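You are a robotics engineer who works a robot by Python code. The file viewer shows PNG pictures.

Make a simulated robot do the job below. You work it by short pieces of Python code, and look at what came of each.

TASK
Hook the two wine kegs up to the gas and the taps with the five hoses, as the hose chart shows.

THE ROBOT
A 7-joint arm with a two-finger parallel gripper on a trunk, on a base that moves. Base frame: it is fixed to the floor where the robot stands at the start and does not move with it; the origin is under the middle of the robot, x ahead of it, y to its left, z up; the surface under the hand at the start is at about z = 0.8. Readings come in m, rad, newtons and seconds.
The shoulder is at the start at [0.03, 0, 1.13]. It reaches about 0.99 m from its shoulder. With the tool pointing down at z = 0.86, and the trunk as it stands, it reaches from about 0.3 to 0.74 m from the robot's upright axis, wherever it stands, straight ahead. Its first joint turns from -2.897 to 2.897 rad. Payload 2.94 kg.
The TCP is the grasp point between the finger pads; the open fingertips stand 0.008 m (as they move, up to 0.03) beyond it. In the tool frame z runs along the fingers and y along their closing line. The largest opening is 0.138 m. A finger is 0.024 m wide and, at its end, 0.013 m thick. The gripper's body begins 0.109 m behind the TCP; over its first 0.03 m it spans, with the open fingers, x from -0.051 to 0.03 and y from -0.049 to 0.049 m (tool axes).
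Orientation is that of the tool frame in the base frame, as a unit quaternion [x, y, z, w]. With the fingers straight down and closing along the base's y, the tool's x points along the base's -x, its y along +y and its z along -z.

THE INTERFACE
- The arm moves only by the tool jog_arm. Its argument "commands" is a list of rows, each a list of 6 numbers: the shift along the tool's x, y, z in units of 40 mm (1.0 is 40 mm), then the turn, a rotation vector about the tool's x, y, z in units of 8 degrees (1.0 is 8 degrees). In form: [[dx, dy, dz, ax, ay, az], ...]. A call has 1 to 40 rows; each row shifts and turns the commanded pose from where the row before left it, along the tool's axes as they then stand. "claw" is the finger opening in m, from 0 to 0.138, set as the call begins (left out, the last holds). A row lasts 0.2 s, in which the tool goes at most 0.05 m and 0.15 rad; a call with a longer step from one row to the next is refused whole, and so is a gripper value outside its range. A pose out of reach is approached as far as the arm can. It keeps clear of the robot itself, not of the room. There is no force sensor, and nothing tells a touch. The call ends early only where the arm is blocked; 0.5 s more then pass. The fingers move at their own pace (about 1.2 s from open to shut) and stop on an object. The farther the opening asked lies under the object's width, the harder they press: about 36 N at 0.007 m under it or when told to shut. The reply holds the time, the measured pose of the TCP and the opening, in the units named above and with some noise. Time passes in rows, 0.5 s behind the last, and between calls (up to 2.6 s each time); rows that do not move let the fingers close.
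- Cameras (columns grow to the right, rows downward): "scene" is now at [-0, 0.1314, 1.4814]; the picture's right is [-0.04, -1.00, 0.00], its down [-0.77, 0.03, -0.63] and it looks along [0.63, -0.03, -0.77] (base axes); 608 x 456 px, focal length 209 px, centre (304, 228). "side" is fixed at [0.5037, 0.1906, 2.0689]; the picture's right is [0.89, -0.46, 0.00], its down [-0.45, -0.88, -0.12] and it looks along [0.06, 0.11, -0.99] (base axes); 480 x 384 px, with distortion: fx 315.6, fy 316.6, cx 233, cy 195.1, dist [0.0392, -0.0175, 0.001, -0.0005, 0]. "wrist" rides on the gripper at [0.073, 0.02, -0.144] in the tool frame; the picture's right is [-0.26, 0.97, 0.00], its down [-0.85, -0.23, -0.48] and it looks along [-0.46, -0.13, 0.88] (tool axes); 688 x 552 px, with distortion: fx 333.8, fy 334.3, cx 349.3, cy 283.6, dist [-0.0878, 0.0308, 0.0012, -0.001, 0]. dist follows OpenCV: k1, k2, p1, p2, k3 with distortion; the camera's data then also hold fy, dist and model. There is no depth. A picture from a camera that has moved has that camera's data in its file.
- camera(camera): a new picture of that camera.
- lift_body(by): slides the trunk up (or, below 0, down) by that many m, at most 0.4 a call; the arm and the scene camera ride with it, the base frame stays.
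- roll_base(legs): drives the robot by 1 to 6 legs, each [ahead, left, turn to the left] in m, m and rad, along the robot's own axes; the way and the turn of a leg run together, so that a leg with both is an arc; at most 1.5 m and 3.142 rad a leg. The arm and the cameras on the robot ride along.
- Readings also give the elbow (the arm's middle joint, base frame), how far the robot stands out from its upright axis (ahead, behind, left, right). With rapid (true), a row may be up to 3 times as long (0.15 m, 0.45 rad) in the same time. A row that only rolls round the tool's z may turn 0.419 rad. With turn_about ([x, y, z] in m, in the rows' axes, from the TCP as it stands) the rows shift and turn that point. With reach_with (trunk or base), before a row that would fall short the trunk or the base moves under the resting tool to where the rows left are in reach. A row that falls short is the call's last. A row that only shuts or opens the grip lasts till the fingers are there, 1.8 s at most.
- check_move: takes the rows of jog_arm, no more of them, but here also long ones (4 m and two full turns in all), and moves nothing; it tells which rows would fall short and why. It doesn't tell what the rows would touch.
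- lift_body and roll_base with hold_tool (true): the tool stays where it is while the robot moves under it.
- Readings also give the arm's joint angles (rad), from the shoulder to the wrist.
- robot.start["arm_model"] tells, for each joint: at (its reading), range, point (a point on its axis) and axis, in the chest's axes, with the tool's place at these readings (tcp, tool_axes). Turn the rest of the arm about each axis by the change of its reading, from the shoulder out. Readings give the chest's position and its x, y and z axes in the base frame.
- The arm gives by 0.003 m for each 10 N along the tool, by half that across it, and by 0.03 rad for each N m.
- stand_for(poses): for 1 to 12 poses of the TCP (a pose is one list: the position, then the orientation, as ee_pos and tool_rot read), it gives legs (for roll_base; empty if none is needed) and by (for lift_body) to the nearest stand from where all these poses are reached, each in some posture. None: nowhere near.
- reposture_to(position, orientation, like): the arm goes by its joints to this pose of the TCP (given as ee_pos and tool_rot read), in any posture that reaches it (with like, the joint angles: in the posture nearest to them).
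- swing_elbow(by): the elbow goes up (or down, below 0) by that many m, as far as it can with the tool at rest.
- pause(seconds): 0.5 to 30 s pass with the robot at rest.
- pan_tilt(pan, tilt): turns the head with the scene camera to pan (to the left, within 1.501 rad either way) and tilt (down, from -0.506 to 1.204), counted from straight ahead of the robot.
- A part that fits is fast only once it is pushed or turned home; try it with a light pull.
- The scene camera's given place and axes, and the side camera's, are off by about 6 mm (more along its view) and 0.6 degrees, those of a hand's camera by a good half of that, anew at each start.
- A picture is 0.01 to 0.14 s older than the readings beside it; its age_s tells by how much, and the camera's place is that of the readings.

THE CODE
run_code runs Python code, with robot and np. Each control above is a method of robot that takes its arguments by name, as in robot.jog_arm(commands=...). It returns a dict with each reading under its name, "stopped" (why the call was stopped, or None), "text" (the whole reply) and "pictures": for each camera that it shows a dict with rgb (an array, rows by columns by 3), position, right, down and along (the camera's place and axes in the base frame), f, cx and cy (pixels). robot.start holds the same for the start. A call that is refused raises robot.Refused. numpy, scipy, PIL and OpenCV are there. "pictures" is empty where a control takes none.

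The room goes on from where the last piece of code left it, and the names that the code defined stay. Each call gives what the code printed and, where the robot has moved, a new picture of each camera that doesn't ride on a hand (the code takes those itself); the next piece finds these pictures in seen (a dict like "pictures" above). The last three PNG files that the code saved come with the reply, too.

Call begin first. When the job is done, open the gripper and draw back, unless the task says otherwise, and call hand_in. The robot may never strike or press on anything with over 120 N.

Request:
begin()

```text
The code runs in /workdir/runs/start0.
clock: 0.0
ee_pos: [0.2353, 0.3635, 1.1217]
tool_rot: [0.001, 1.0, 0.001, 0.0]
gripper_width: 0.138
joint angles: [-0.784, 0.124, 0.298, 1.806, -0.04, 1.216, 1.094]
elbow: [0.0767, 0.0589, 1.4866]
trunk travel left (down, up): [-0.35, 0.104]
robot x, y, heading: [0.0024, -0.0016, 0.006]
stands out: [0.286, 0.283, 0.456, 0.283]
chest position: [0.0012, -0.0002, 1.1296]
chest axes: [[1.0, 0.0, 0.0], [0.0, 1.0, 0.0], [0.0, 0.0, 1.0]]
head pan, tilt: [-0.044, 0.885]
at 0 s; pictures: scene, side
```

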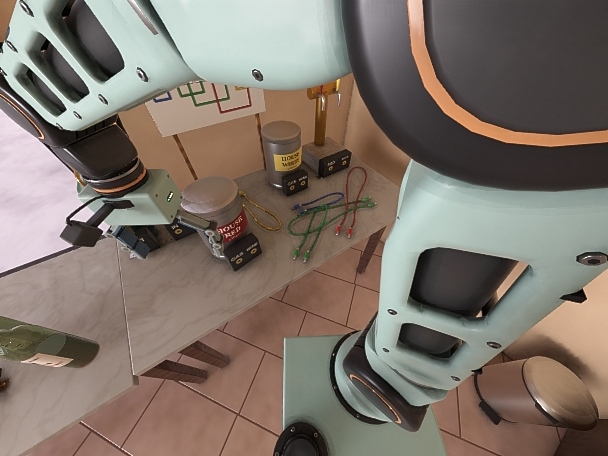

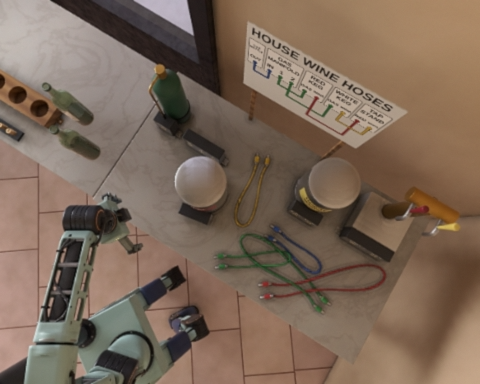

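```python
import json, os
from PIL import Image
print(os.getcwd())
for k,v in robot.start.items():
    if k!='pictures': print(k, v)
for k,v in robot.start['pictures'].items():
    print(k,{a:b for a,b in v.items() if a!='rgb'})
r=robot.camera(camera='wrist')
print(r['text'])
w=r['pictures']['wrist']
print({a:b for a,b in w.items() if a!='rgb'})
Image.fromarray(w['rgb']).save('w.png')
s=robot.start['pictures']['side']['rgb']
Image.fromarray(s).crop((130,0,480,350)).resize((1400,1400),Image.LANCZOS).save('s.png')
```

```text
/workdir/runs/start0
stopped None
text clock: 0.0
ee_pos: [0.2353, 0.3635, 1.1217]
tool_rot: [0.001, 1.0, 0.001, 0.0]
gripper_width: 0.138
joint angles: [-0.784, 0.124, 0.298, 1.806, -0.04, 1.216, 1.094]
elbow: [0.0767, 0.0589, 1.4866]
trunk travel left (down, up): [-0.35, 0.104]
robot x, y, heading: [0.0024, -0.0016, 0.006]
stands out: [0.286, 0.283, 0.456, 0.283]
chest position: [0.0012, -0.0002, 1.1296]
chest axes: [[1.0, 0.0, 0.0], [0.0, 1.0, 0.0], [0.0, 0.0, 1.0]]
head pan, tilt: [-0.044, 0.885]
clock 0.0
ee_pos [0.2353, 0.3635, 1.1217]
tool_rot [0.001, 1.0, 0.001, 0.0]
gripper_width 0.138
joint angles [-0.784, 0.124, 0.298, 1.806, -0.04, 1.216, 1.094]
elbow [0.0767, 0.0589, 1.4866]
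trunk travel left (down, up) [-0.35, 0.104]
robot x, y, heading [0.0024, -0.0016, 0.006]
stands out [0.286, 0.283, 0.456, 0.283]
chest position [0.0012, -0.0002, 1.1296]
chest axes [[1.0, 0.0, 0.0], [0.0, 1.0, 0.0], [0.0, 0.0, 1.0]]
head pan, tilt [-0.044, 0.885]
arm_model {'at': [-0.7833, 0.12305, 0.29793, 1.80554, -0.03962, 1.21667, 1.0945], 'range': [[-2.86234, 2.86234], [-1.46608, 2.05949], [-2.56563, 2.56563], [0.03491, 2.56563], [-2.86234, 2.86234], [-2.00713, 2.00713], [-3.00197, 3.00197]], 'point': [[0.03, 0.0, -0.14], [0.03, 0.0, 0.0], [0.0394, 0.0094, 0.1072], [0.0772, 0.0612, 0.3533], [0.1322, 0.1644, 0.3467], [0.235, 0.3627, 0.2646], [0.2352, 0.3628, 0.1946]], 'axis': [[0.0, 0.0, -1.0], [-0.7057, 0.7085, 0.0], [0.087, 0.0867, 0.9924], [-0.881, 0.4718, 0.036], [0.4321, 0.8332, -0.3451], [-0.8879, 0.46, -0.0011], [0.0018, 0.0011, -1.0]], 'slides': [False, False, False, False, False, False, False], 'tcp': [0.2355, 0.363, -0.0074], 'tool_axes': [[-1.0, 0.0017, -0.0018], [0.0017, 1.0, 0.0011], [0.0018, 0.0011, -1.0]]}
scene {'position': array([-0.    ,  0.1314,  1.4814]), 'right': array([-0.0441, -0.999 ,  0.    ]), 'down': array([-0.7733,  0.0342, -0.6332]), 'along': array([ 0.6325, -0.0279, -0.774 ]), 'f': 209.1, 'cx': 304.0, 'cy': 228.0, 'age_s': 0.047}
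wrist {'position': array([0.1611, 0.3821, 1.2666]), 'right': array([0.2643, 0.9644, 0.002 ]), 'down': array([ 0.8474, -0.2333,  0.477 ]), 'along': array([ 0.4605, -0.1243, -0.8789]), 'f': 333.8, 'cx': 349.3, 'cy': 283.6, 'fy': 334.3, 'dist': array([-0.0878,  0.0308,  0.0012, -0.001 ,  0.    ]), 'model': 'radial', 'age_s': 0.043}
side {'position': array([0.5037, 0.1906, 2.0689]), 'right': array([ 0.8893, -0.4574,  0.    ]), 'down': array([-0.4541, -0.8827, -0.1208]), 'along': array([ 0.0552,  0.1074, -0.9927]), 'f': 315.6, 'cx': 233.0, 'cy': 195.1, 'fy': 316.6, 'dist': array([ 0.0392, -0.0175,  0.001 , -0.0005,  0.    ]), 'model': 'radial', 'age_s': 0.082}
taken
{'position': array([0.1611, 0.3821, 1.2666]), 'right': array([0.2643, 0.9644, 0.002 ]), 'down': array([ 0.8474, -0.2333,  0.477 ]), 'along': array([ 0.4605, -0.1243, -0.8789]), 'f': 333.8, 'cx': 349.3, 'cy': 283.6, 'fy': 334.3, 'dist': array([-0.0878,  0.0308,  0.0012, -0.001 ,  0.    ]), 'model': 'radial', 'age_s': 0.043}
at 0 s; pictures: w.png, s.png
```

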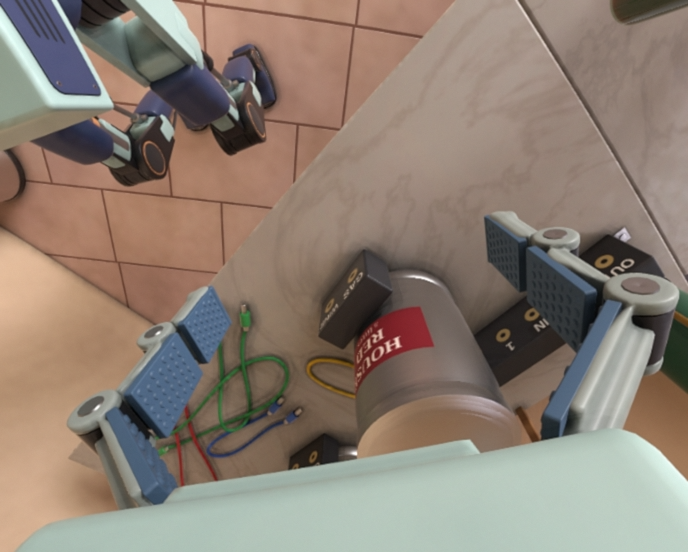

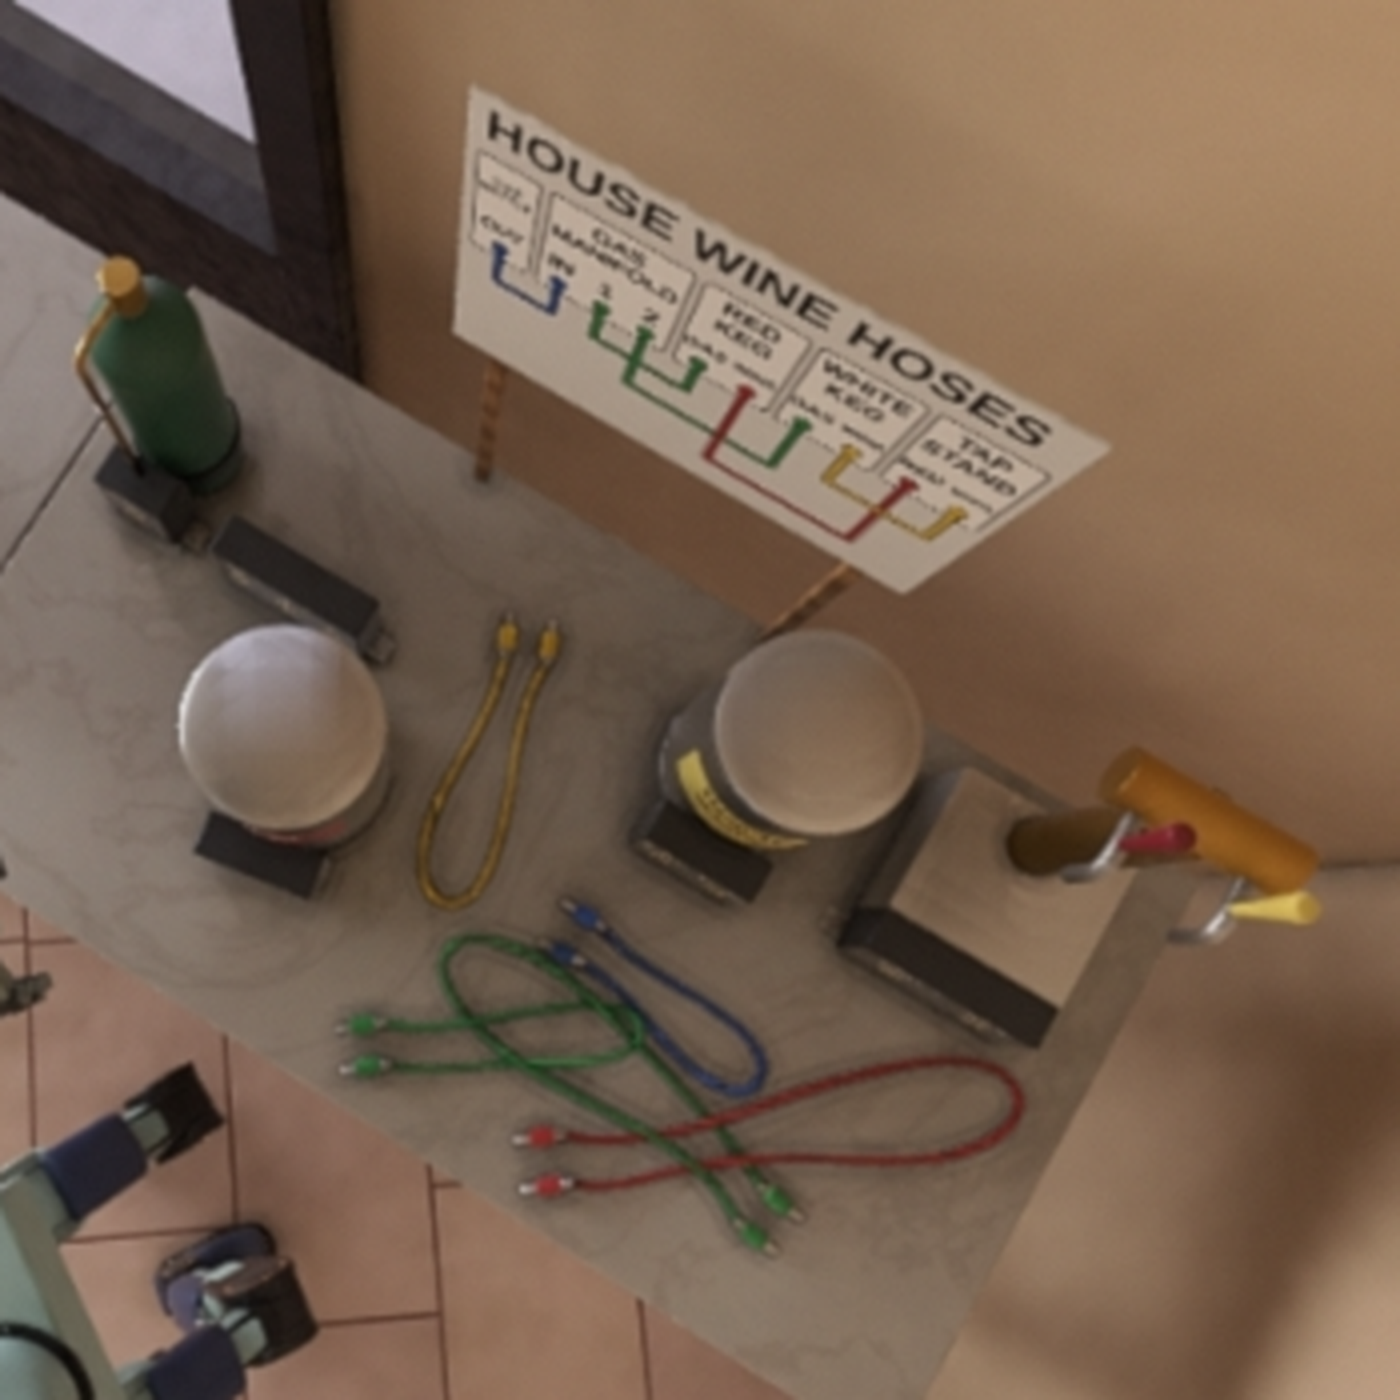

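```python
lib = r'''
import numpy as np, cv2
from PIL import Image, ImageDraw
from scipy.spatial.transform import Rotation as Rot, Slerp
np.set_printoptions(precision=4, suppress=True, linewidth=160)
def Kof(c):
    return np.array([[c['f'],0,c['cx']],[0,c.get('fy',c['f']),c['cy']],[0,0,1.]])
def Dof(c):
    return np.array(c.get('dist',np.zeros(5)),float)
def Rof(c):
    M=np.array([c['right'],c['down'],c['along']],float).T
    u,s,vt=np.linalg.svd(M); return u@vt
def ray(c,uv):
    p=cv2.undistortPointsIter(np.array([[uv]],float),Kof(c),Dof(c),None,None,(3,50,1e-9))[0,0]
    d=Rof(c)@np.array([p[0],p[1],1.]); return d/np.linalg.norm(d)
def onz(c,uv,z):
    d=ray(c,uv); o=np.array(c['position']); return o+d*(z-o[2])/d[2]
def onplane(c,uv,p,n):
    d=ray(c,uv); o=np.array(c['position']); return o+d*((np.array(p)-o)@n)/(d@n)
def proj(c,P):
    P=np.atleast_2d(np.array(P,float)); Q=(P-np.array(c['position']))@Rof(c)
    uv,_=cv2.projectPoints(Q,np.zeros(3),np.zeros(3),Kof(c),Dof(c)); uv=uv[:,0]
    return uv[0] if len(uv)==1 else uv
def tri(obs):
    A=np.zeros((3,3));b=np.zeros(3)
    for c,uv in obs:
        d=ray(c,uv);M=np.eye(3)-np.outer(d,d);A+=M;b+=M@np.array(c['position'])
    P=np.linalg.solve(A,b)
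    return P,[np.round(proj(c,P)-np.array(uv),1) for c,uv in obs]
def crop(c,box,scale,name,grid=None,marks=None,gain=None):
    rgb=c['rgb'] if isinstance(c,dict) else c
    if gain: rgb=(255*(rgb/255.)**gain).astype(np.uint8)
    x0,y0,x1,y1=[int(round(v)) for v in box]
    im=Image.fromarray(rgb).crop((x0,y0,x1,y1)).resize((int((x1-x0)*scale),int((y1-y0)*scale)),Image.BICUBIC)
    d=ImageDraw.Draw(im)
    if grid:
        for x in range((x0//grid+1)*grid,x1,grid):
            X=(x-x0+.5)*scale; d.line([(X,0),(X,8)],fill=(255,255,0)); d.text((X+2,8),str(x),fill=(255,255,0))
            for y in range((y0//grid+1)*grid,y1,grid):
                Y=(y-y0+.5)*scale; d.line([(X-2,Y),(X+2,Y)],fill=(0,255,255)); d.line([(X,Y-2),(X,Y+2)],fill=(0,255,255))
        for y in range((y0//grid+1)*grid,y1,grid):
            Y=(y-y0+.5)*scale; d.line([(0,Y),(8,Y)],fill=(255,255,0)); d.text((10,Y-5),str(y),fill=(255,255,0))
    if marks is not None:
        for m in np.atleast_2d(marks):
            X=(m[0]-x0+.5)*scale;Y=(m[1]-y0+.5)*scale
            d.line([(X-5,Y),(X+5,Y)],fill=(255,0,255)); d.line([(X,Y-5),(X,Y+5)],fill=(255,0,255))
    if name: im.save(name)
    return im
'''
open('lib.py','w').write(lib); exec(lib)
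S=robot.start['pictures']['side']
def sp(x,y): return (130+x/4-.5,y/4-.5)
for n,p,z in [('edge L',(0,895),.8),('edge R',(800,1390),.8),('back L',(480,480),.8),('right edge',(960,1320),.8),('right edge b',(1180,900),.8),('gasbox',(135,505),.84),('manif',(295,580),.85),('redbox',(260,860),.85),('whitebox',(700,860),.85),('tapbox',(940,985),.85),
  ('y1',(508,635),.81),('y2',(548,640),.81),('b1',(585,915),.81),('b2',(562,955),.81),('g1',(362,1025),.81),('g2',(365,1065),.81),('r1',(542,1135),.81),('r2',(548,1187),.81),('G1',(775,1197),.81),('G2',(755,1237),.81),('redkeg',(283,728),1.0),('whitekeg',(818,732),1.0)]:
    print(n,onz(S,sp(*p),z))
crop(robot.start['pictures']['scene'],(100,60,420,300),4,'s.png',grid=20)
```

```text
edge L [0.1558 0.4166 0.8   ]
edge R [ 0.6354 -0.3526  0.8   ]
back L [0.7801 0.5776 0.8   ]
right edge [ 0.8018 -0.3665  0.8   ]
right edge b [ 1.1955 -0.1226  0.8   ]
gasbox [0.451  0.7005 0.84  ]
manif [0.5588 0.5555 0.85  ]
redbox [0.4051 0.3236 0.85  ]
whitebox [0.7823 0.1297 0.85  ]
tapbox [ 0.9268 -0.0768  0.85  ]
y1 [0.7279 0.4171 0.81  ]
y2 [0.7616 0.3939 0.81  ]
b1 [0.6641 0.132  0.81  ]
b2 [0.6254 0.1079 0.81  ]
g1 [0.4193 0.1379 0.81  ]
g2 [0.4046 0.1025 0.81  ]
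r1 [ 0.5272 -0.0346  0.81  ]
r2 [ 0.5097 -0.0799  0.81  ]
G1 [ 0.6992 -0.1868  0.81  ]
G2 [ 0.6642 -0.21    0.81  ]
redkeg [0.4848 0.3993 1.    ]
whitekeg [0.8899 0.1869 1.    ]
at 0 s; pictures: s.png
```

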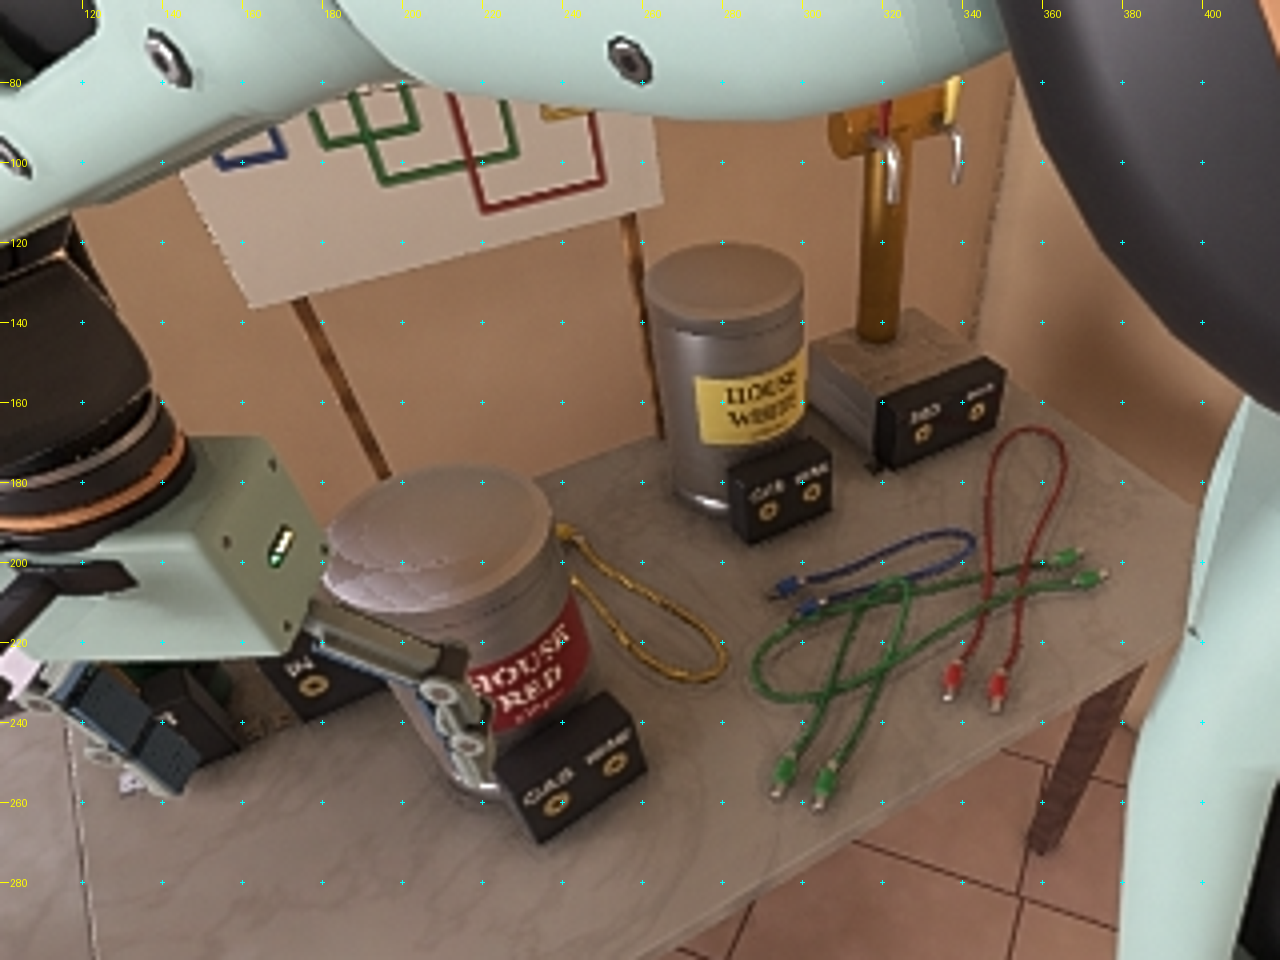

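```python
import pickle
lib2 = r'''
TH=np.radians(31.9)
U=np.array([np.cos(TH),np.sin(TH),0]);V=np.array([-np.sin(TH),np.cos(TH),0]);Z=np.array([0,0,1.])
def W(u,v,z): return U*u+V*v+Z*z
def C(p): p=np.array(p); return np.stack([p@U,p@V,p@Z],-1)
def ori(yaw=0,pitch=0,roll=0):
    # yaw: deg from the counter's inward direction; pitch: fingers lean forward; roll about the forward axis
    R0=np.array([[-1,0,0],[0,1,0],[0,0,-1.]])
    return Rot.from_euler('z',TH+np.radians(yaw)).as_matrix()@Rot.from_euler('x',np.radians(roll)).as_matrix()@Rot.from_euler('y',-np.radians(pitch)).as_matrix()@R0
ST={}
def upd(r):
    if 'ee_pos' in r:
        ST['r']=r; ST['p']=np.array(r['ee_pos'],float); ST['R']=Rot.from_quat(r['tool_rot']).as_matrix()
    if r.get('stopped'): print('STOPPED:',r['stopped'])
    return r
def ypr(R):
    M=Rot.from_euler('z',-TH).as_matrix()@R@np.array([[-1,0,0],[0,1,0],[0,0,-1.]])
    a=Rot.from_matrix(M).as_euler('ZXY',degrees=True); return np.array([a[0],-a[2],a[1]])
def status():
    r=ST['r']; print('t',r['clock'],'uvz',C(ST['p']),'ypr',ypr(ST['R']).round(2),'w',r['gripper_width'],'q',r['joint angles'],'elb',C(r['elbow']).round(3),'base',r['robot x, y, heading'],'trunk',r['trunk travel left (down, up)'])
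def rows_to(p0,R0,p1,R1,step=0.03,astep=0.10):
    rv=Rot.from_matrix(R0.T@R1).as_rotvec()
    n=max(1,int(np.ceil(max(np.linalg.norm(p1-p0)/step,np.linalg.norm(rv)/astep)-1e-9)))
    rows=[];R=R0.copy();dR=Rot.from_rotvec(rv/n).as_matrix()
    for i in range(n):
        d=R.T@((p1-p0)/n)
        rows.append([float(x) for x in list(d/0.04)+list(np.degrees(rv/n)/8)]); R=R@dR
    return rows
def path_rows(wps,step=0.03,astep=0.10,p=None,R=None):
    p=ST['p'] if p is None else p; R=ST['R'] if R is None else R; rows=[]
    for p1,R1 in wps:
        p1=p if p1 is None else np.array(p1,float); R1=R if R1 is None else R1
        rows+=rows_to(p,R,p1,R1,step,astep); p,R=p1,R1
    return rows,p,R
def jog(rows,**kw):
    r=None
    for i in range(0,len(rows),40):
        r=upd(robot.jog_arm(commands=rows[i:i+40],**kw))
        if r.get('stopped'): print(r['text']); break
    return r
def go(p=None,R=None,step=0.03,astep=0.10,**kw):
    return path([(p,R)],step,astep,**kw)
def path(wps,step=0.03,astep=0.10,**kw):
    rows,p,R=path_rows(wps,step,astep)
    r=jog(rows,**kw)
    ST['err']=(C(ST['p']-p),np.degrees(Rot.from_matrix(R.T@ST['R']).as_rotvec()))
    if np.linalg.norm(ST['err'][0])>0.003 or np.linalg.norm(ST['err'][1])>1.5: print('err',ST['err'])
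    return r
def chk(wps):
    rows,p,R=path_rows(wps,0.1,0.3); print(robot.check_move(commands=rows)['text'])
def grip(w,n=1):
    return upd(robot.jog_arm(commands=[[0]*6]*n,claw=w))
PICS=globals().get('PICS',[])
def snap(name=None,cam='wrist'):
    r=robot.camera(camera=cam); c=r['pictures'][cam]
    c=dict(c); c['p']=ST['p'].copy(); c['R']=ST['R'].copy(); c['w']=ST['r']['gripper_width']; c['cam']=cam; c['id']=len(PICS)
    PICS.append(c)
    if name: Image.fromarray(c['rgb']).save(name)
    return c
'''
open('lib2.py','w').write(lib2); exec(lib2)
upd(robot.start); status()
r=go(W(0.40,-0.10,1.15),ori(0,0)); print(r['text']); print(r.keys(), r['pictures'].keys()); status()
r=robot.camera(camera='wrist'); print(r.keys())
c=snap('w.png')
```

```text
t 0.0 uvz [0.3919 0.1843 1.1217] ypr [-32.01  -0.     0.11] w 0.138 q [-0.784, 0.124, 0.298, 1.806, -0.04, 1.216, 1.094] elb [0.096 0.009 1.487] base [0.0024, -0.0016, 0.006] trunk [-0.35, 0.104]
clock: 4.0
ee_pos: [0.3923, 0.1248, 1.1506]
tool_rot: [-0.277, 0.961, -0.001, 0.0]
gripper_width: 0.138
joint angles: [0.981, 0.59, 1.785, 1.847, -0.578, 1.459, 0.36]
elbow: [0.1665, -0.1452, 1.4325]
joints allow a turn about the tool's z of: [3.142, -3.84]
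trunk travel left (down, up): [-0.35, 0.104]
robot x, y, heading: [0.0024, -0.0016, 0.006]
stands out: [0.448, 0.283, 0.283, 0.283]
chest position: [0.001, -0.0001, 1.1292]
chest axes: [[1.0, 0.0, 0.0002], [0.0, 1.0, -0.0001], [-0.0002, 0.0001, 1.0]]
head pan, tilt: [-0.044, 0.885]
dict_keys(['stopped', 'text', 'clock', 'ee_pos', 'tool_rot', 'gripper_width', 'joint angles', 'elbow', "joints allow a turn about the tool's z of", 'trunk travel left (down, up)', 'robot x, y, heading', 'stands out', 'chest position', 'chest axes', 'head pan, tilt', 'pictures']) dict_keys([])
t 4.0 uvz [ 0.399  -0.1014  1.1506] ypr [ 0.26 -0.03 -0.11] w 0.138 q [0.981, 0.59, 1.785, 1.847, -0.578, 1.459, 0.36] elb [ 0.065 -0.211  1.432] base [0.0024, -0.0016, 0.006] trunk [-0.35, 0.104]
dict_keys(['stopped', 'text', 'taken', 'pictures'])
at 4 s; pictures: scene, side, w.png
```

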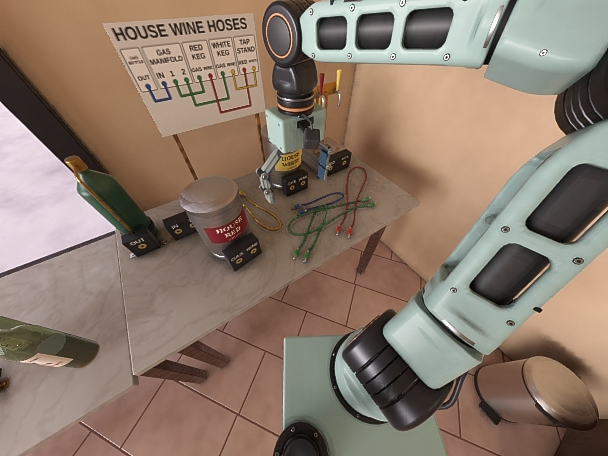

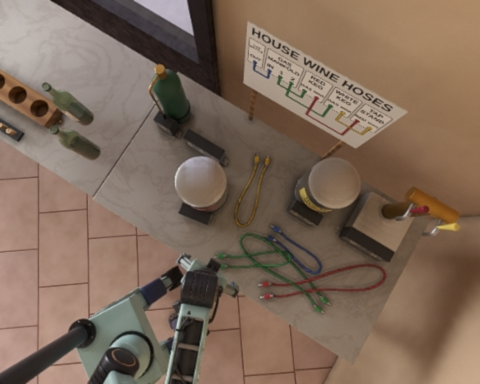

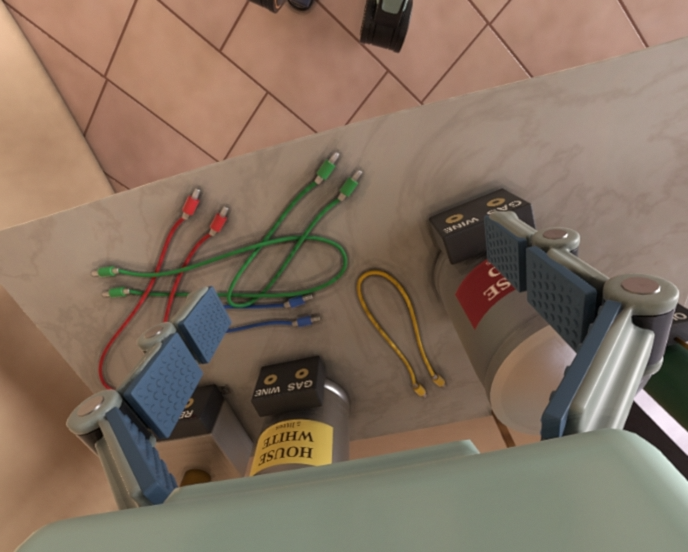

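```python
crop(seen['scene'],(95,5,275,145),7,'a.png')
crop(c,(70,130,470,420),3.5,'b.png')
SC0=dict(seen['scene']); SD0=dict(seen['side'])
```

```text
at 4 s; pictures: a.png, b.png
```

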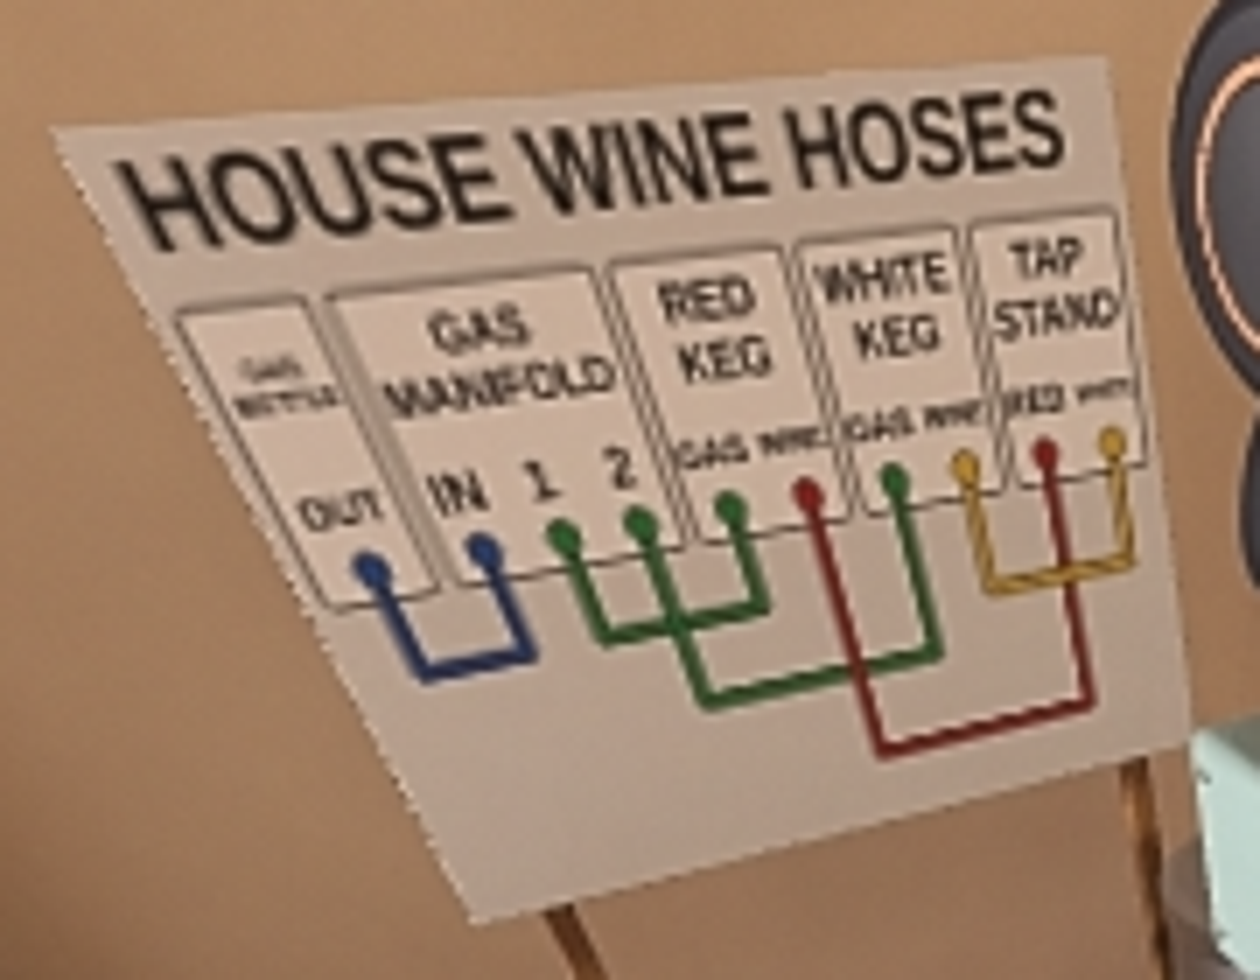

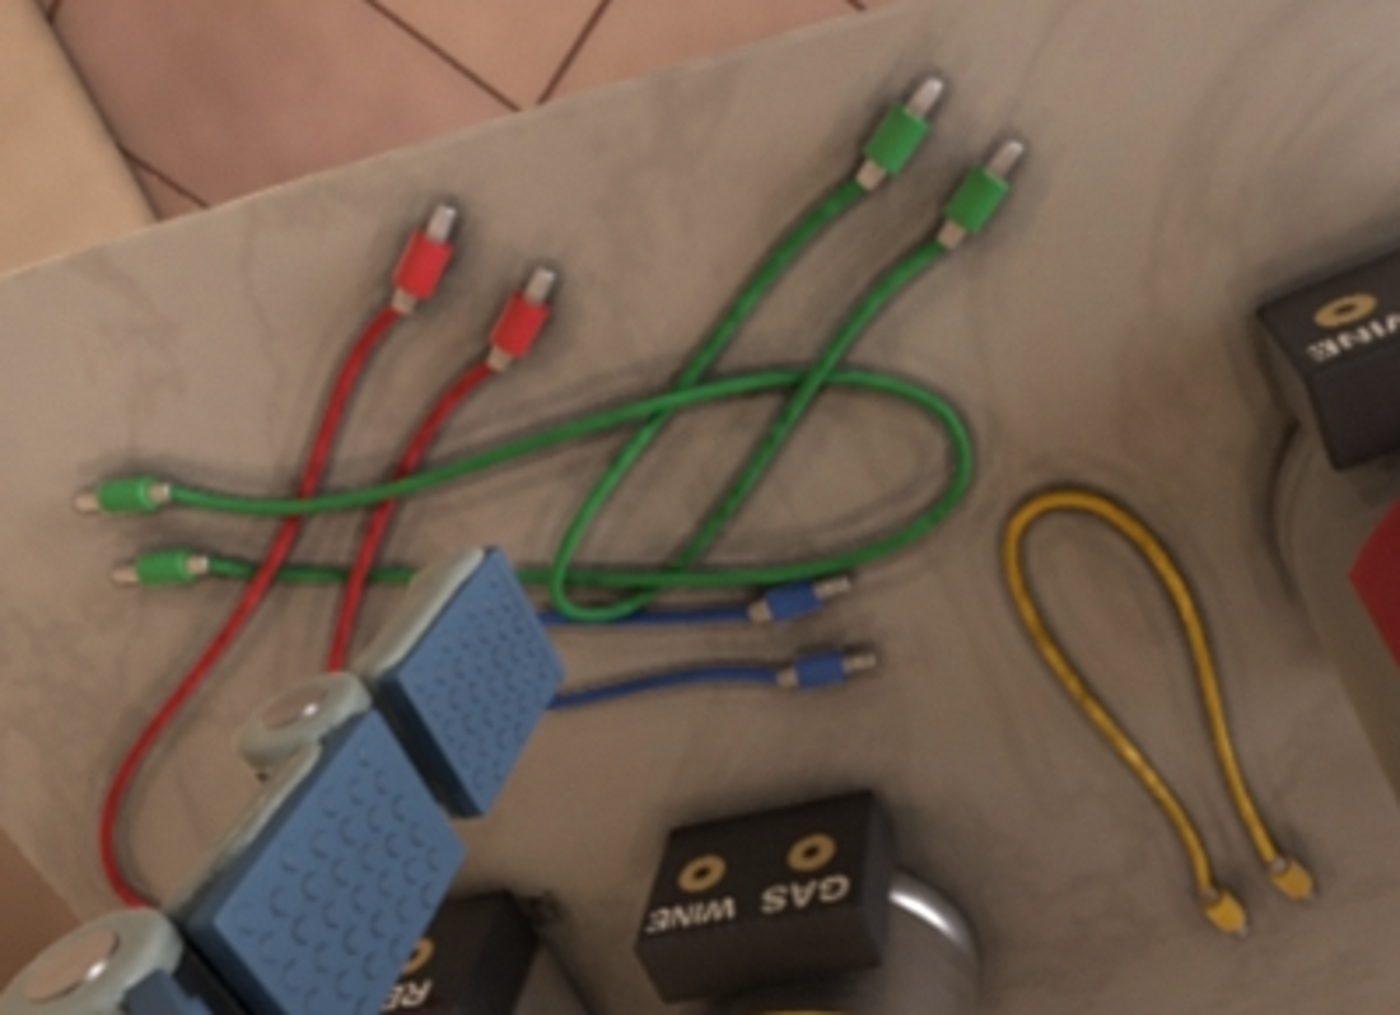

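```python
r=upd(robot.roll_base(legs=[[0,0,float(TH-0.006)]],hold_tool=True)); print(r['text']); status()
c=snap('w.png')
```

```text
clock: 9.0
ee_pos: [0.3927, 0.1248, 1.151]
tool_rot: [-0.275, 0.961, 0.002, 0.002]
gripper_width: 0.138
joint angles: [1.543, 0.682, 1.834, 1.852, -0.656, 1.508, 0.403]
elbow: [0.1752, -0.1503, 1.4154]
trunk travel left (down, up): [-0.351, 0.103]
robot x, y, heading: [-0.0008, -0.0032, 0.552]
stands out: [0.451, 0.283, 0.283, 0.293]
chest position: [0.0012, -0.0002, 1.1301]
chest axes: [[0.8523, 0.523, 0.0], [-0.523, 0.8523, 0.0], [0.0, 0.0, 1.0]]
head pan, tilt: [-0.044, 0.885]
t 9.0 uvz [ 0.3993 -0.1016  1.151 ] ypr [0.04 0.28 0.16] w 0.138 q [1.543, 0.682, 1.834, 1.852, -0.656, 1.508, 0.403] elb [ 0.069 -0.22   1.415] base [-0.0008, -0.0032, 0.552] trunk [-0.351, 0.103]
at 9 s; pictures: scene, side, w.png
```

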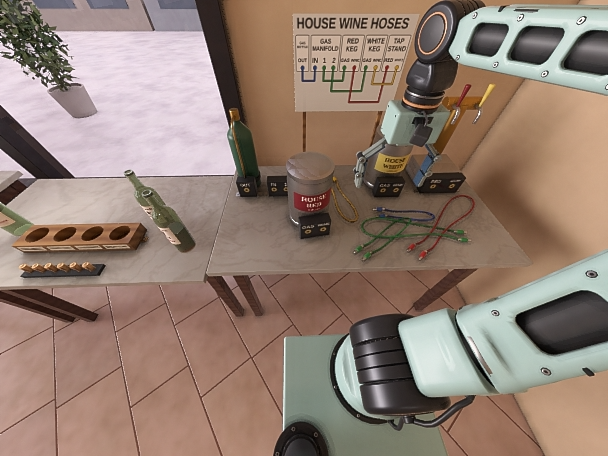

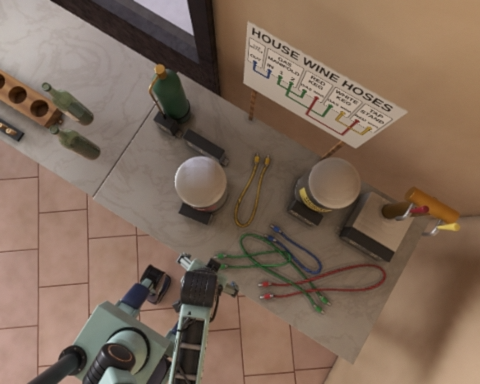

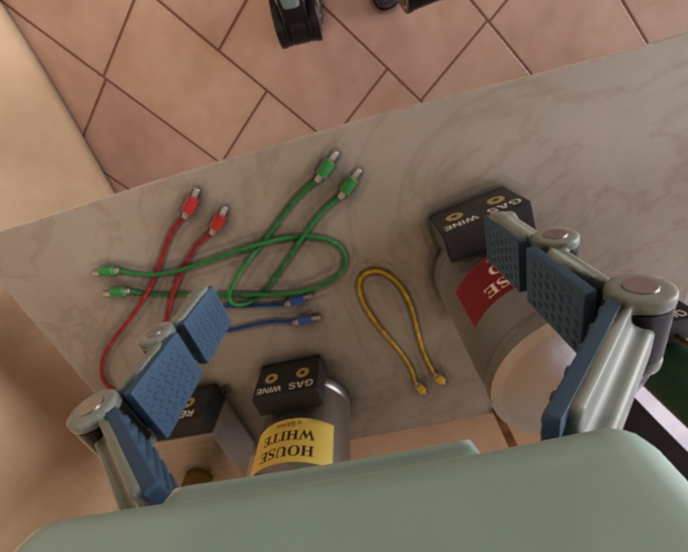

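```python
SC1=dict(seen['scene']); SD1=dict(seen['side'])
crop(SC1,(200,70,520,280),4.5,'a.png',grid=20)
crop(SD1,(130,40,470,330),4,'b.png',grid=20)
```

```text
at 9 s; pictures: a.png, b.png
```

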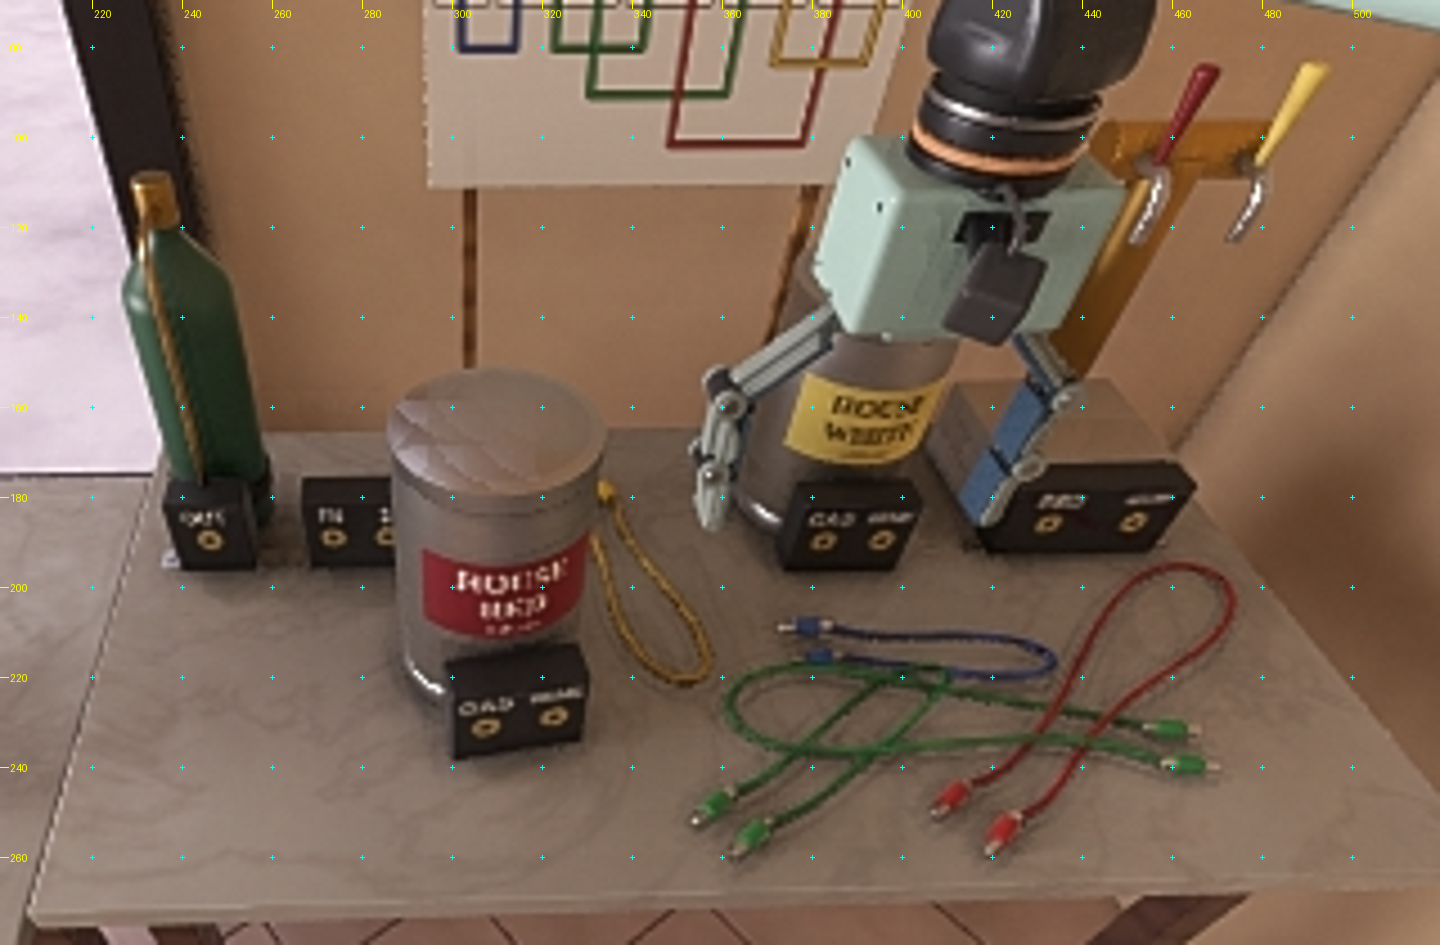

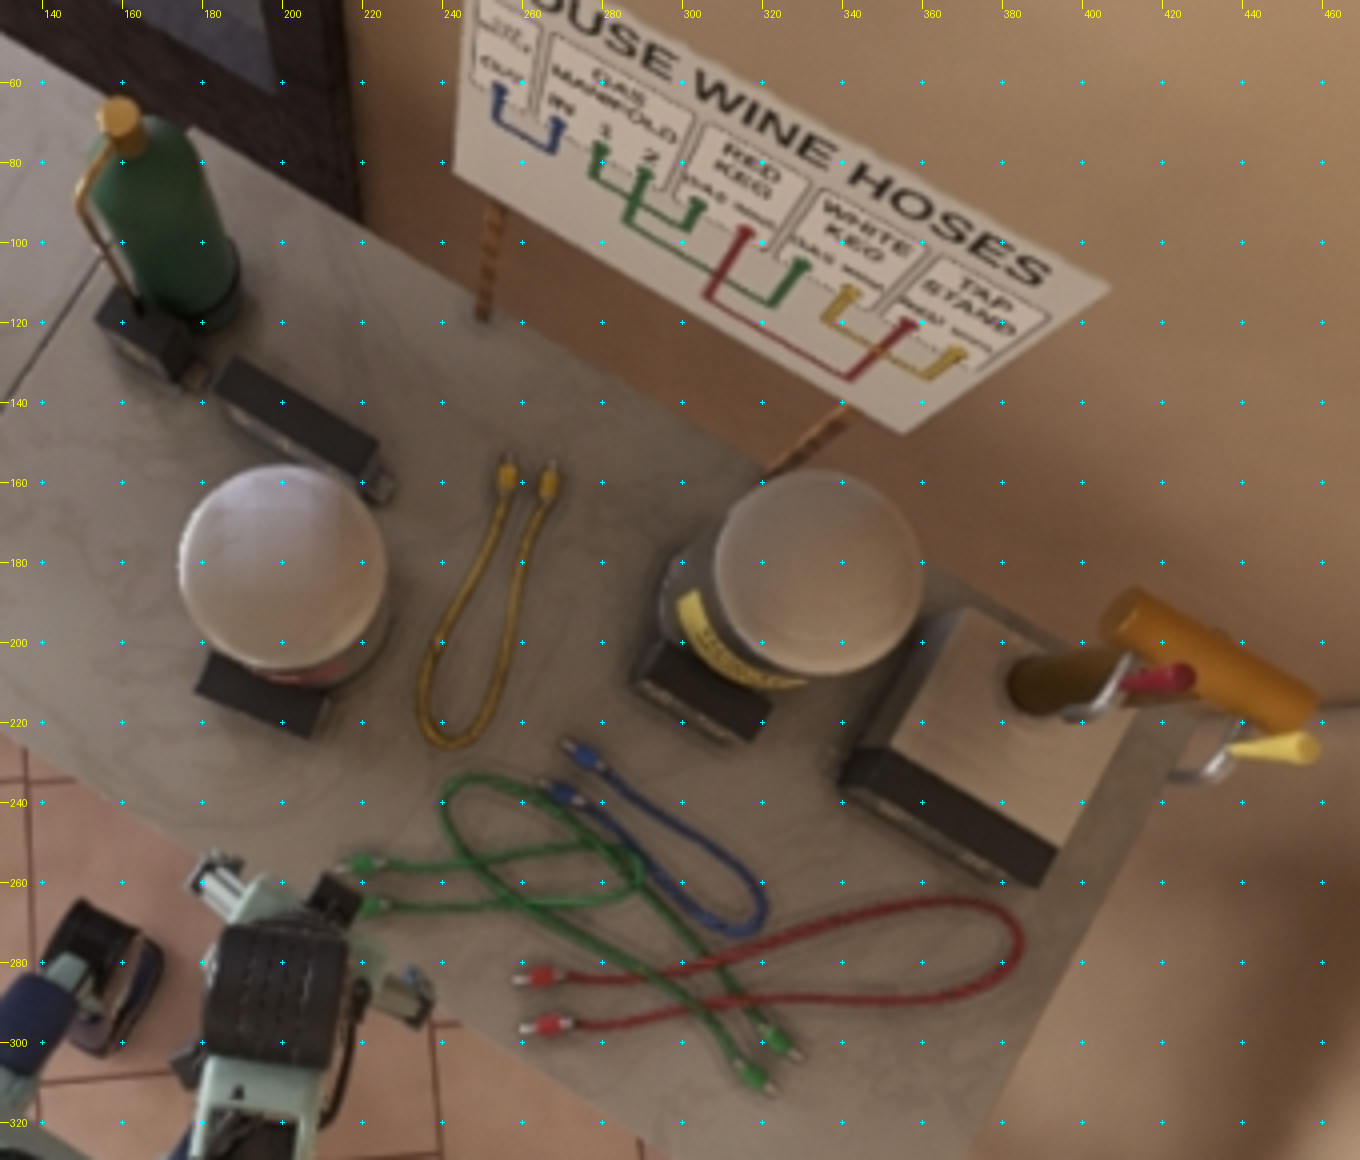

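```python
a=lambda x,y:(200+x/4.5-.5,70+y/4.5-.5)
b=lambda x,y:(130+x/4-.5,40+y/4-.5)
for n,p,q in [('cap',(150,178),(119,115)),('redkeg top',(497,425),(283,567)),('redhandle',(1207,67),(1183,677)),('yelhandle',(1315,67),(1305,748)),('spoutR',(1137,240),(1066,715)),('spoutW',(1232,240),(1172,776)),('g1',(713,805),(362,863)),('r1',(952,797),(542,977)),('r2',(1003,833),(548,1025)),('b1',(810,627),(583,755)),('G1',(1172,729),(775,1038)),('G2',(1190,765),(754,1076)),('y2',(604,490),(548,484)),('chartBL',(429,186),(454,174))]:
    P,e=tri([(SC1,a(*p)),(SD1,b(*q))]); print(n,C(P),e)
for n,q,z in [('kegL',(180,567),1.02),('kegR',(387,567),1.02),('wkeg',(819,572),1.02),('man FL',(210,392),.875),('man FR',(357,481),.875),('man BL',(232,357),.875),('redbox FL',(195,690),.875),('redbox FR',(311,738),.875)]:
    print(n,C(onz(SD1,b(*q),z)))
for n,p,z in [('OUT',(210,540),.835),('IN',(334,538),.835),('1',(387,538),.835),('RG',(485,727),.835),('RW',(554,717),.835),('WG',(823,540),.835),('WW',(881,540),.835),('TR',(1048,524),.835),('TW',(1133,522),.835),('manbot',(311,567),.8),('edge',(35,912),.8),('edge',(1400,885),.8)]:
    print(n,C(onz(SC1,a(*p),z)))
```

```text
cap [0.8398 0.347  1.1612] [array([1.4, 0.5]), array([-1.5, -1. ])]
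redkeg top [0.6182 0.0757 1.0677] [array([1.2, 0.3]), array([-1. , -0.9])]
redhandle [ 0.8476 -0.5048  1.2264] [array([ 0.7, -0. ]), array([-0.5, -0.7])]
yelhandle [ 0.8467 -0.5938  1.2254] [array([ 0.7, -0. ]), array([-0.4, -0.7])]
spoutR [ 0.8234 -0.5036  1.1015] [array([0.3, 0. ]), array([-0.2, -0.3])]
spoutW [ 0.8242 -0.5927  1.0992] [array([0.4, 0. ]), array([-0.3, -0.4])]
g1 [ 0.4326 -0.0999  0.816 ] [array([1. , 0.3]), array([-0.6, -0.9])]
r1 [ 0.4303 -0.3048  0.8162] [array([1.1, 0.3]), array([-0.4, -0.9])]
r2 [ 0.3941 -0.3332  0.815 ] [array([0.7, 0.2]), array([-0.3, -0.6])]
b1 [ 0.6321 -0.2349  0.8216] [array([0.3, 0.1]), array([-0.2, -0.2])]
G1 [ 0.4942 -0.5264  0.8166] [array([-0.1, -0. ]), array([0. , 0.1])]
G2 [ 0.4546 -0.5249  0.8148] [array([0.6, 0.1]), array([-0.2, -0.5])]
y2 [ 0.8486 -0.0658  0.8262] [array([1. , 0.2]), array([-0.8, -0.9])]
chartBL [0.9558 0.118  1.1055] [array([1.1, 0.3]), array([-1.1, -1. ])]
kegL [0.5771 0.1539 1.02  ]
kegR [0.6664 0.0047 1.02  ]
wkeg [ 0.8486 -0.3084  1.02  ]
man FL [0.7444 0.2559 0.875 ]
man FR [0.7424 0.0878 0.875 ]
man BL [0.7851 0.256  0.875 ]
redbox FL [0.4918 0.1149 0.875 ]
redbox FR [ 0.5095 -0.0026  0.875 ]
OUT [0.7768 0.3648 0.835 ]
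IN [0.7735 0.2354 0.835 ]
1 [0.7707 0.1799 0.835 ]
RG [0.5131 0.0926 0.835 ]
RW [0.5213 0.0309 0.835 ]
WG [ 0.7445 -0.2754  0.835 ]
WW [ 0.7414 -0.336   0.835 ]
TR [ 0.7579 -0.5218  0.835 ]
TW [ 0.7566 -0.6137  0.835 ]
manbot [0.7689 0.2637 0.8   ]
edge [0.3707 0.4607 0.8   ]
edge [ 0.3392 -0.644   0.8   ]
at 9 s; pictures: none, as the robot has not moved
```

```python
chk([(W(0.42,0.10,1.18),ori(0,0)),(W(0.52,0.28,1.12),ori(-15,0))])
path([(W(0.42,0.10,1.18),ori(0,0)),(W(0.52,0.28,1.12),ori(-15,0))]); status()
c=snap('a.png')
```

```text
every row is in reach
t 12.5 uvz [0.5206 0.2809 1.1179] ypr [-15.1   -0.02  -0.11] w 0.138 q [0.054, 0.775, 1.107, 1.204, -0.679, 1.538, 1.19] elb [0.296 0.015 1.376] base [-0.0008, -0.0032, 0.552] trunk [-0.351, 0.103]
at 12 s; pictures: scene, side, a.png
```

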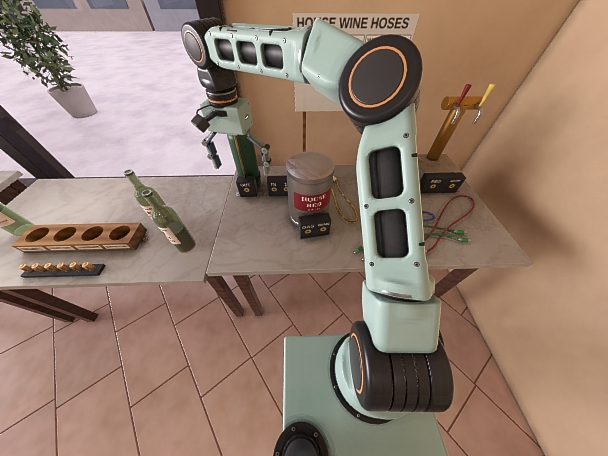

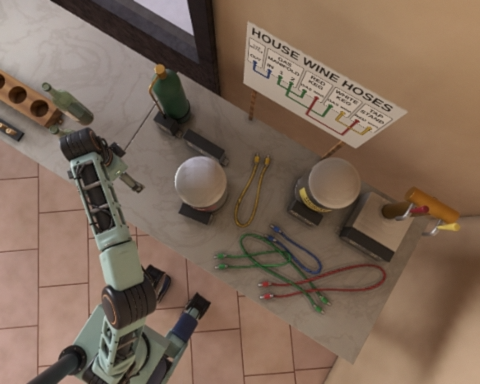

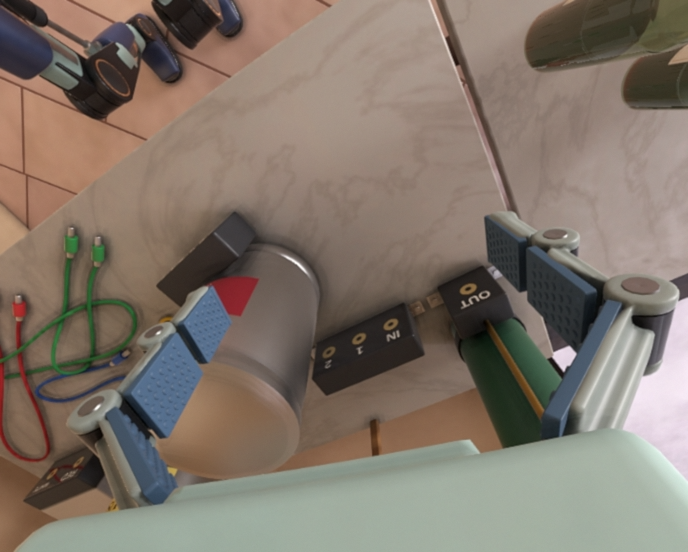

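```python
go(W(0.58,0.33,0.97),ori(-20,15)); status()
c=snap('a.png')
go(W(0.62,0.33,0.92),ori(0,25)); status()
c=snap('b.png')
```

```text
t 14.1 uvz [0.5805 0.3289 0.97  ] ypr [-19.97  15.14   0.04] w 0.138 q [-0.164, 0.934, 0.859, 1.286, -0.981, 1.192, 1.487] elb [0.325 0.073 1.327] base [-0.0008, -0.0032, 0.552] trunk [-0.351, 0.103]
t 15.4 uvz [0.6216 0.331  0.9216] ypr [ 0.05 24.72 -0.11] w 0.138 q [-0.12, 0.972, 0.819, 1.429, -1.241, 0.918, 1.349] elb [0.337 0.059 1.316] base [-0.0008, -0.0032, 0.552] trunk [-0.351, 0.103]
at 15 s; pictures: scene, side, a.png, b.png
```

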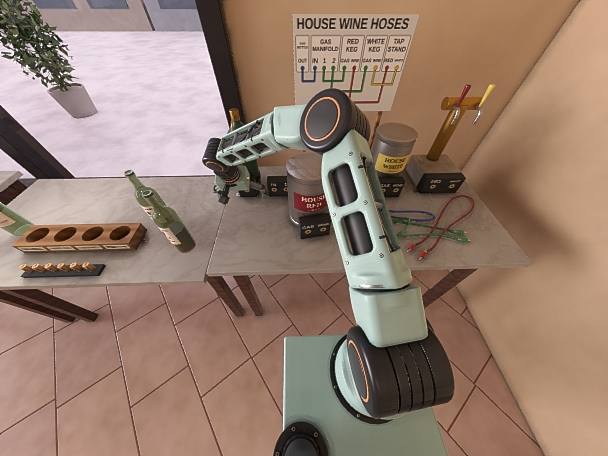

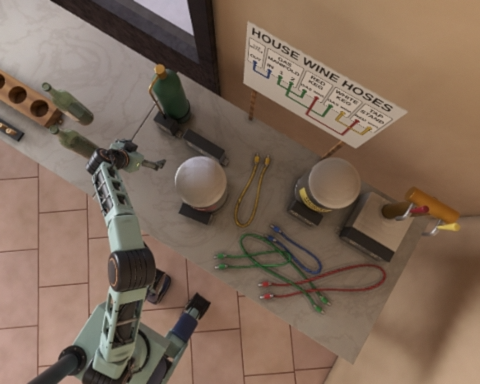

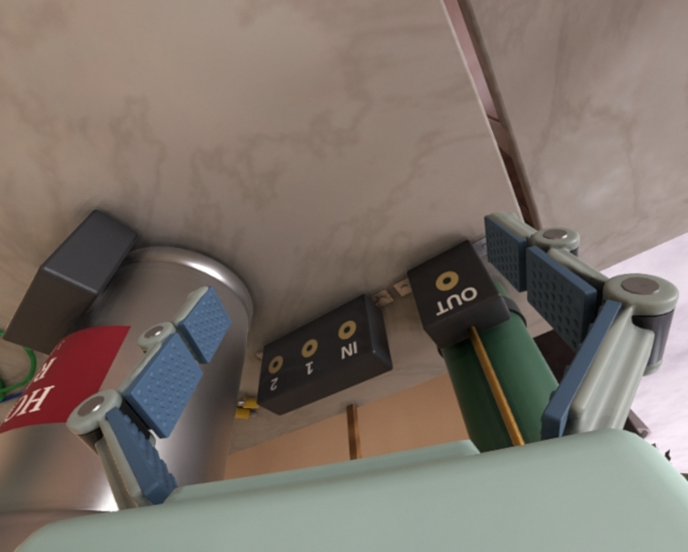

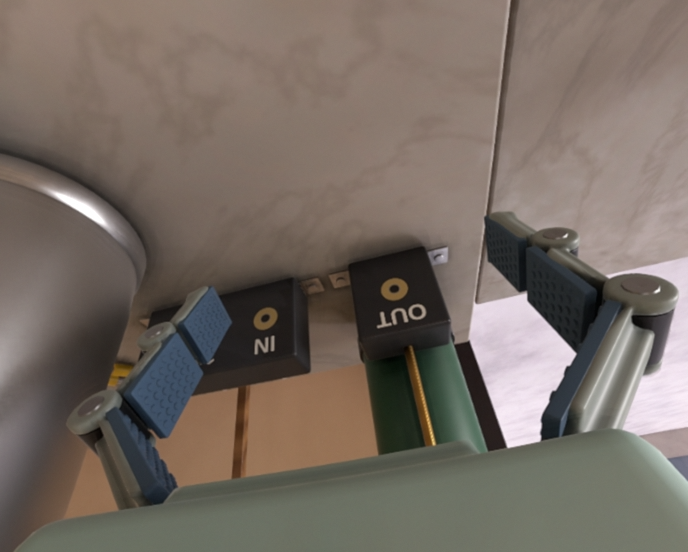

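```python
print('bottle',C(onz(SD1,(93,152),0.8)),C(onz(SD1,(85,117),0.8)))
for p,R in [(W(0.66,0.31,0.90),ori(0,5)),(W(0.66,0.32,0.90),ori(-25,10)),(W(0.62,0.32,0.88),ori(-15,40)),(W(0.62,0.33,0.97),ori(20,15))]:
    chk([(p,R)])
    go(p,R); status()
    c=snap()
ims=[Image.fromarray(c['rgb']) for c in PICS[-4:]]
M=Image.new('RGB',(1376,1104))
for i,im in enumerate(ims): M.paste(im,((i%2)*688,(i//2)*552))
M.save('a.png')
```

```text
bottle [0.5193 0.5567 0.8   ] [0.6255 0.6667 0.8   ]
every row is in reach
t 16.7 uvz [0.6584 0.31   0.8995] ypr [ 0.07  5.01 -0.  ] w 0.138 q [-0.169, 1.262, 0.918, 0.801, -0.948, 1.304, 0.799] elb [0.371 0.085 1.221] base [-0.0008, -0.0032, 0.552] trunk [-0.351, 0.103]
every row is in reach
t 18.2 uvz [0.6608 0.3191 0.8999] ypr [-25.18  10.03   0.45] w 0.138 q [-0.229, 1.232, 0.84, 0.827, -0.983, 1.271, 1.309] elb [0.365 0.101 1.226] base [-0.0008, -0.0032, 0.552] trunk [-0.351, 0.103]
every row is in reach
t 19.8 uvz [0.6207 0.3211 0.8814] ypr [-15.13  39.95   0.02] w 0.138 q [-0.356, 0.972, 0.545, 1.534, -1.55, 0.922, 2.025] elb [0.317 0.122 1.311] base [-0.0008, -0.0032, 0.552] trunk [-0.351, 0.103]
every row is in reach
t 21.8 uvz [0.6198 0.3294 0.9689] ypr [19.88 14.91 -0.08] w 0.138 q [-0.024, 1.005, 0.983, 1.255, -0.993, 1.084, 0.7] elb [0.343 0.035 1.306] base [-0.0008, -0.0032, 0.552] trunk [-0.351, 0.103]
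at 22 s; pictures: scene, side, a.png
```

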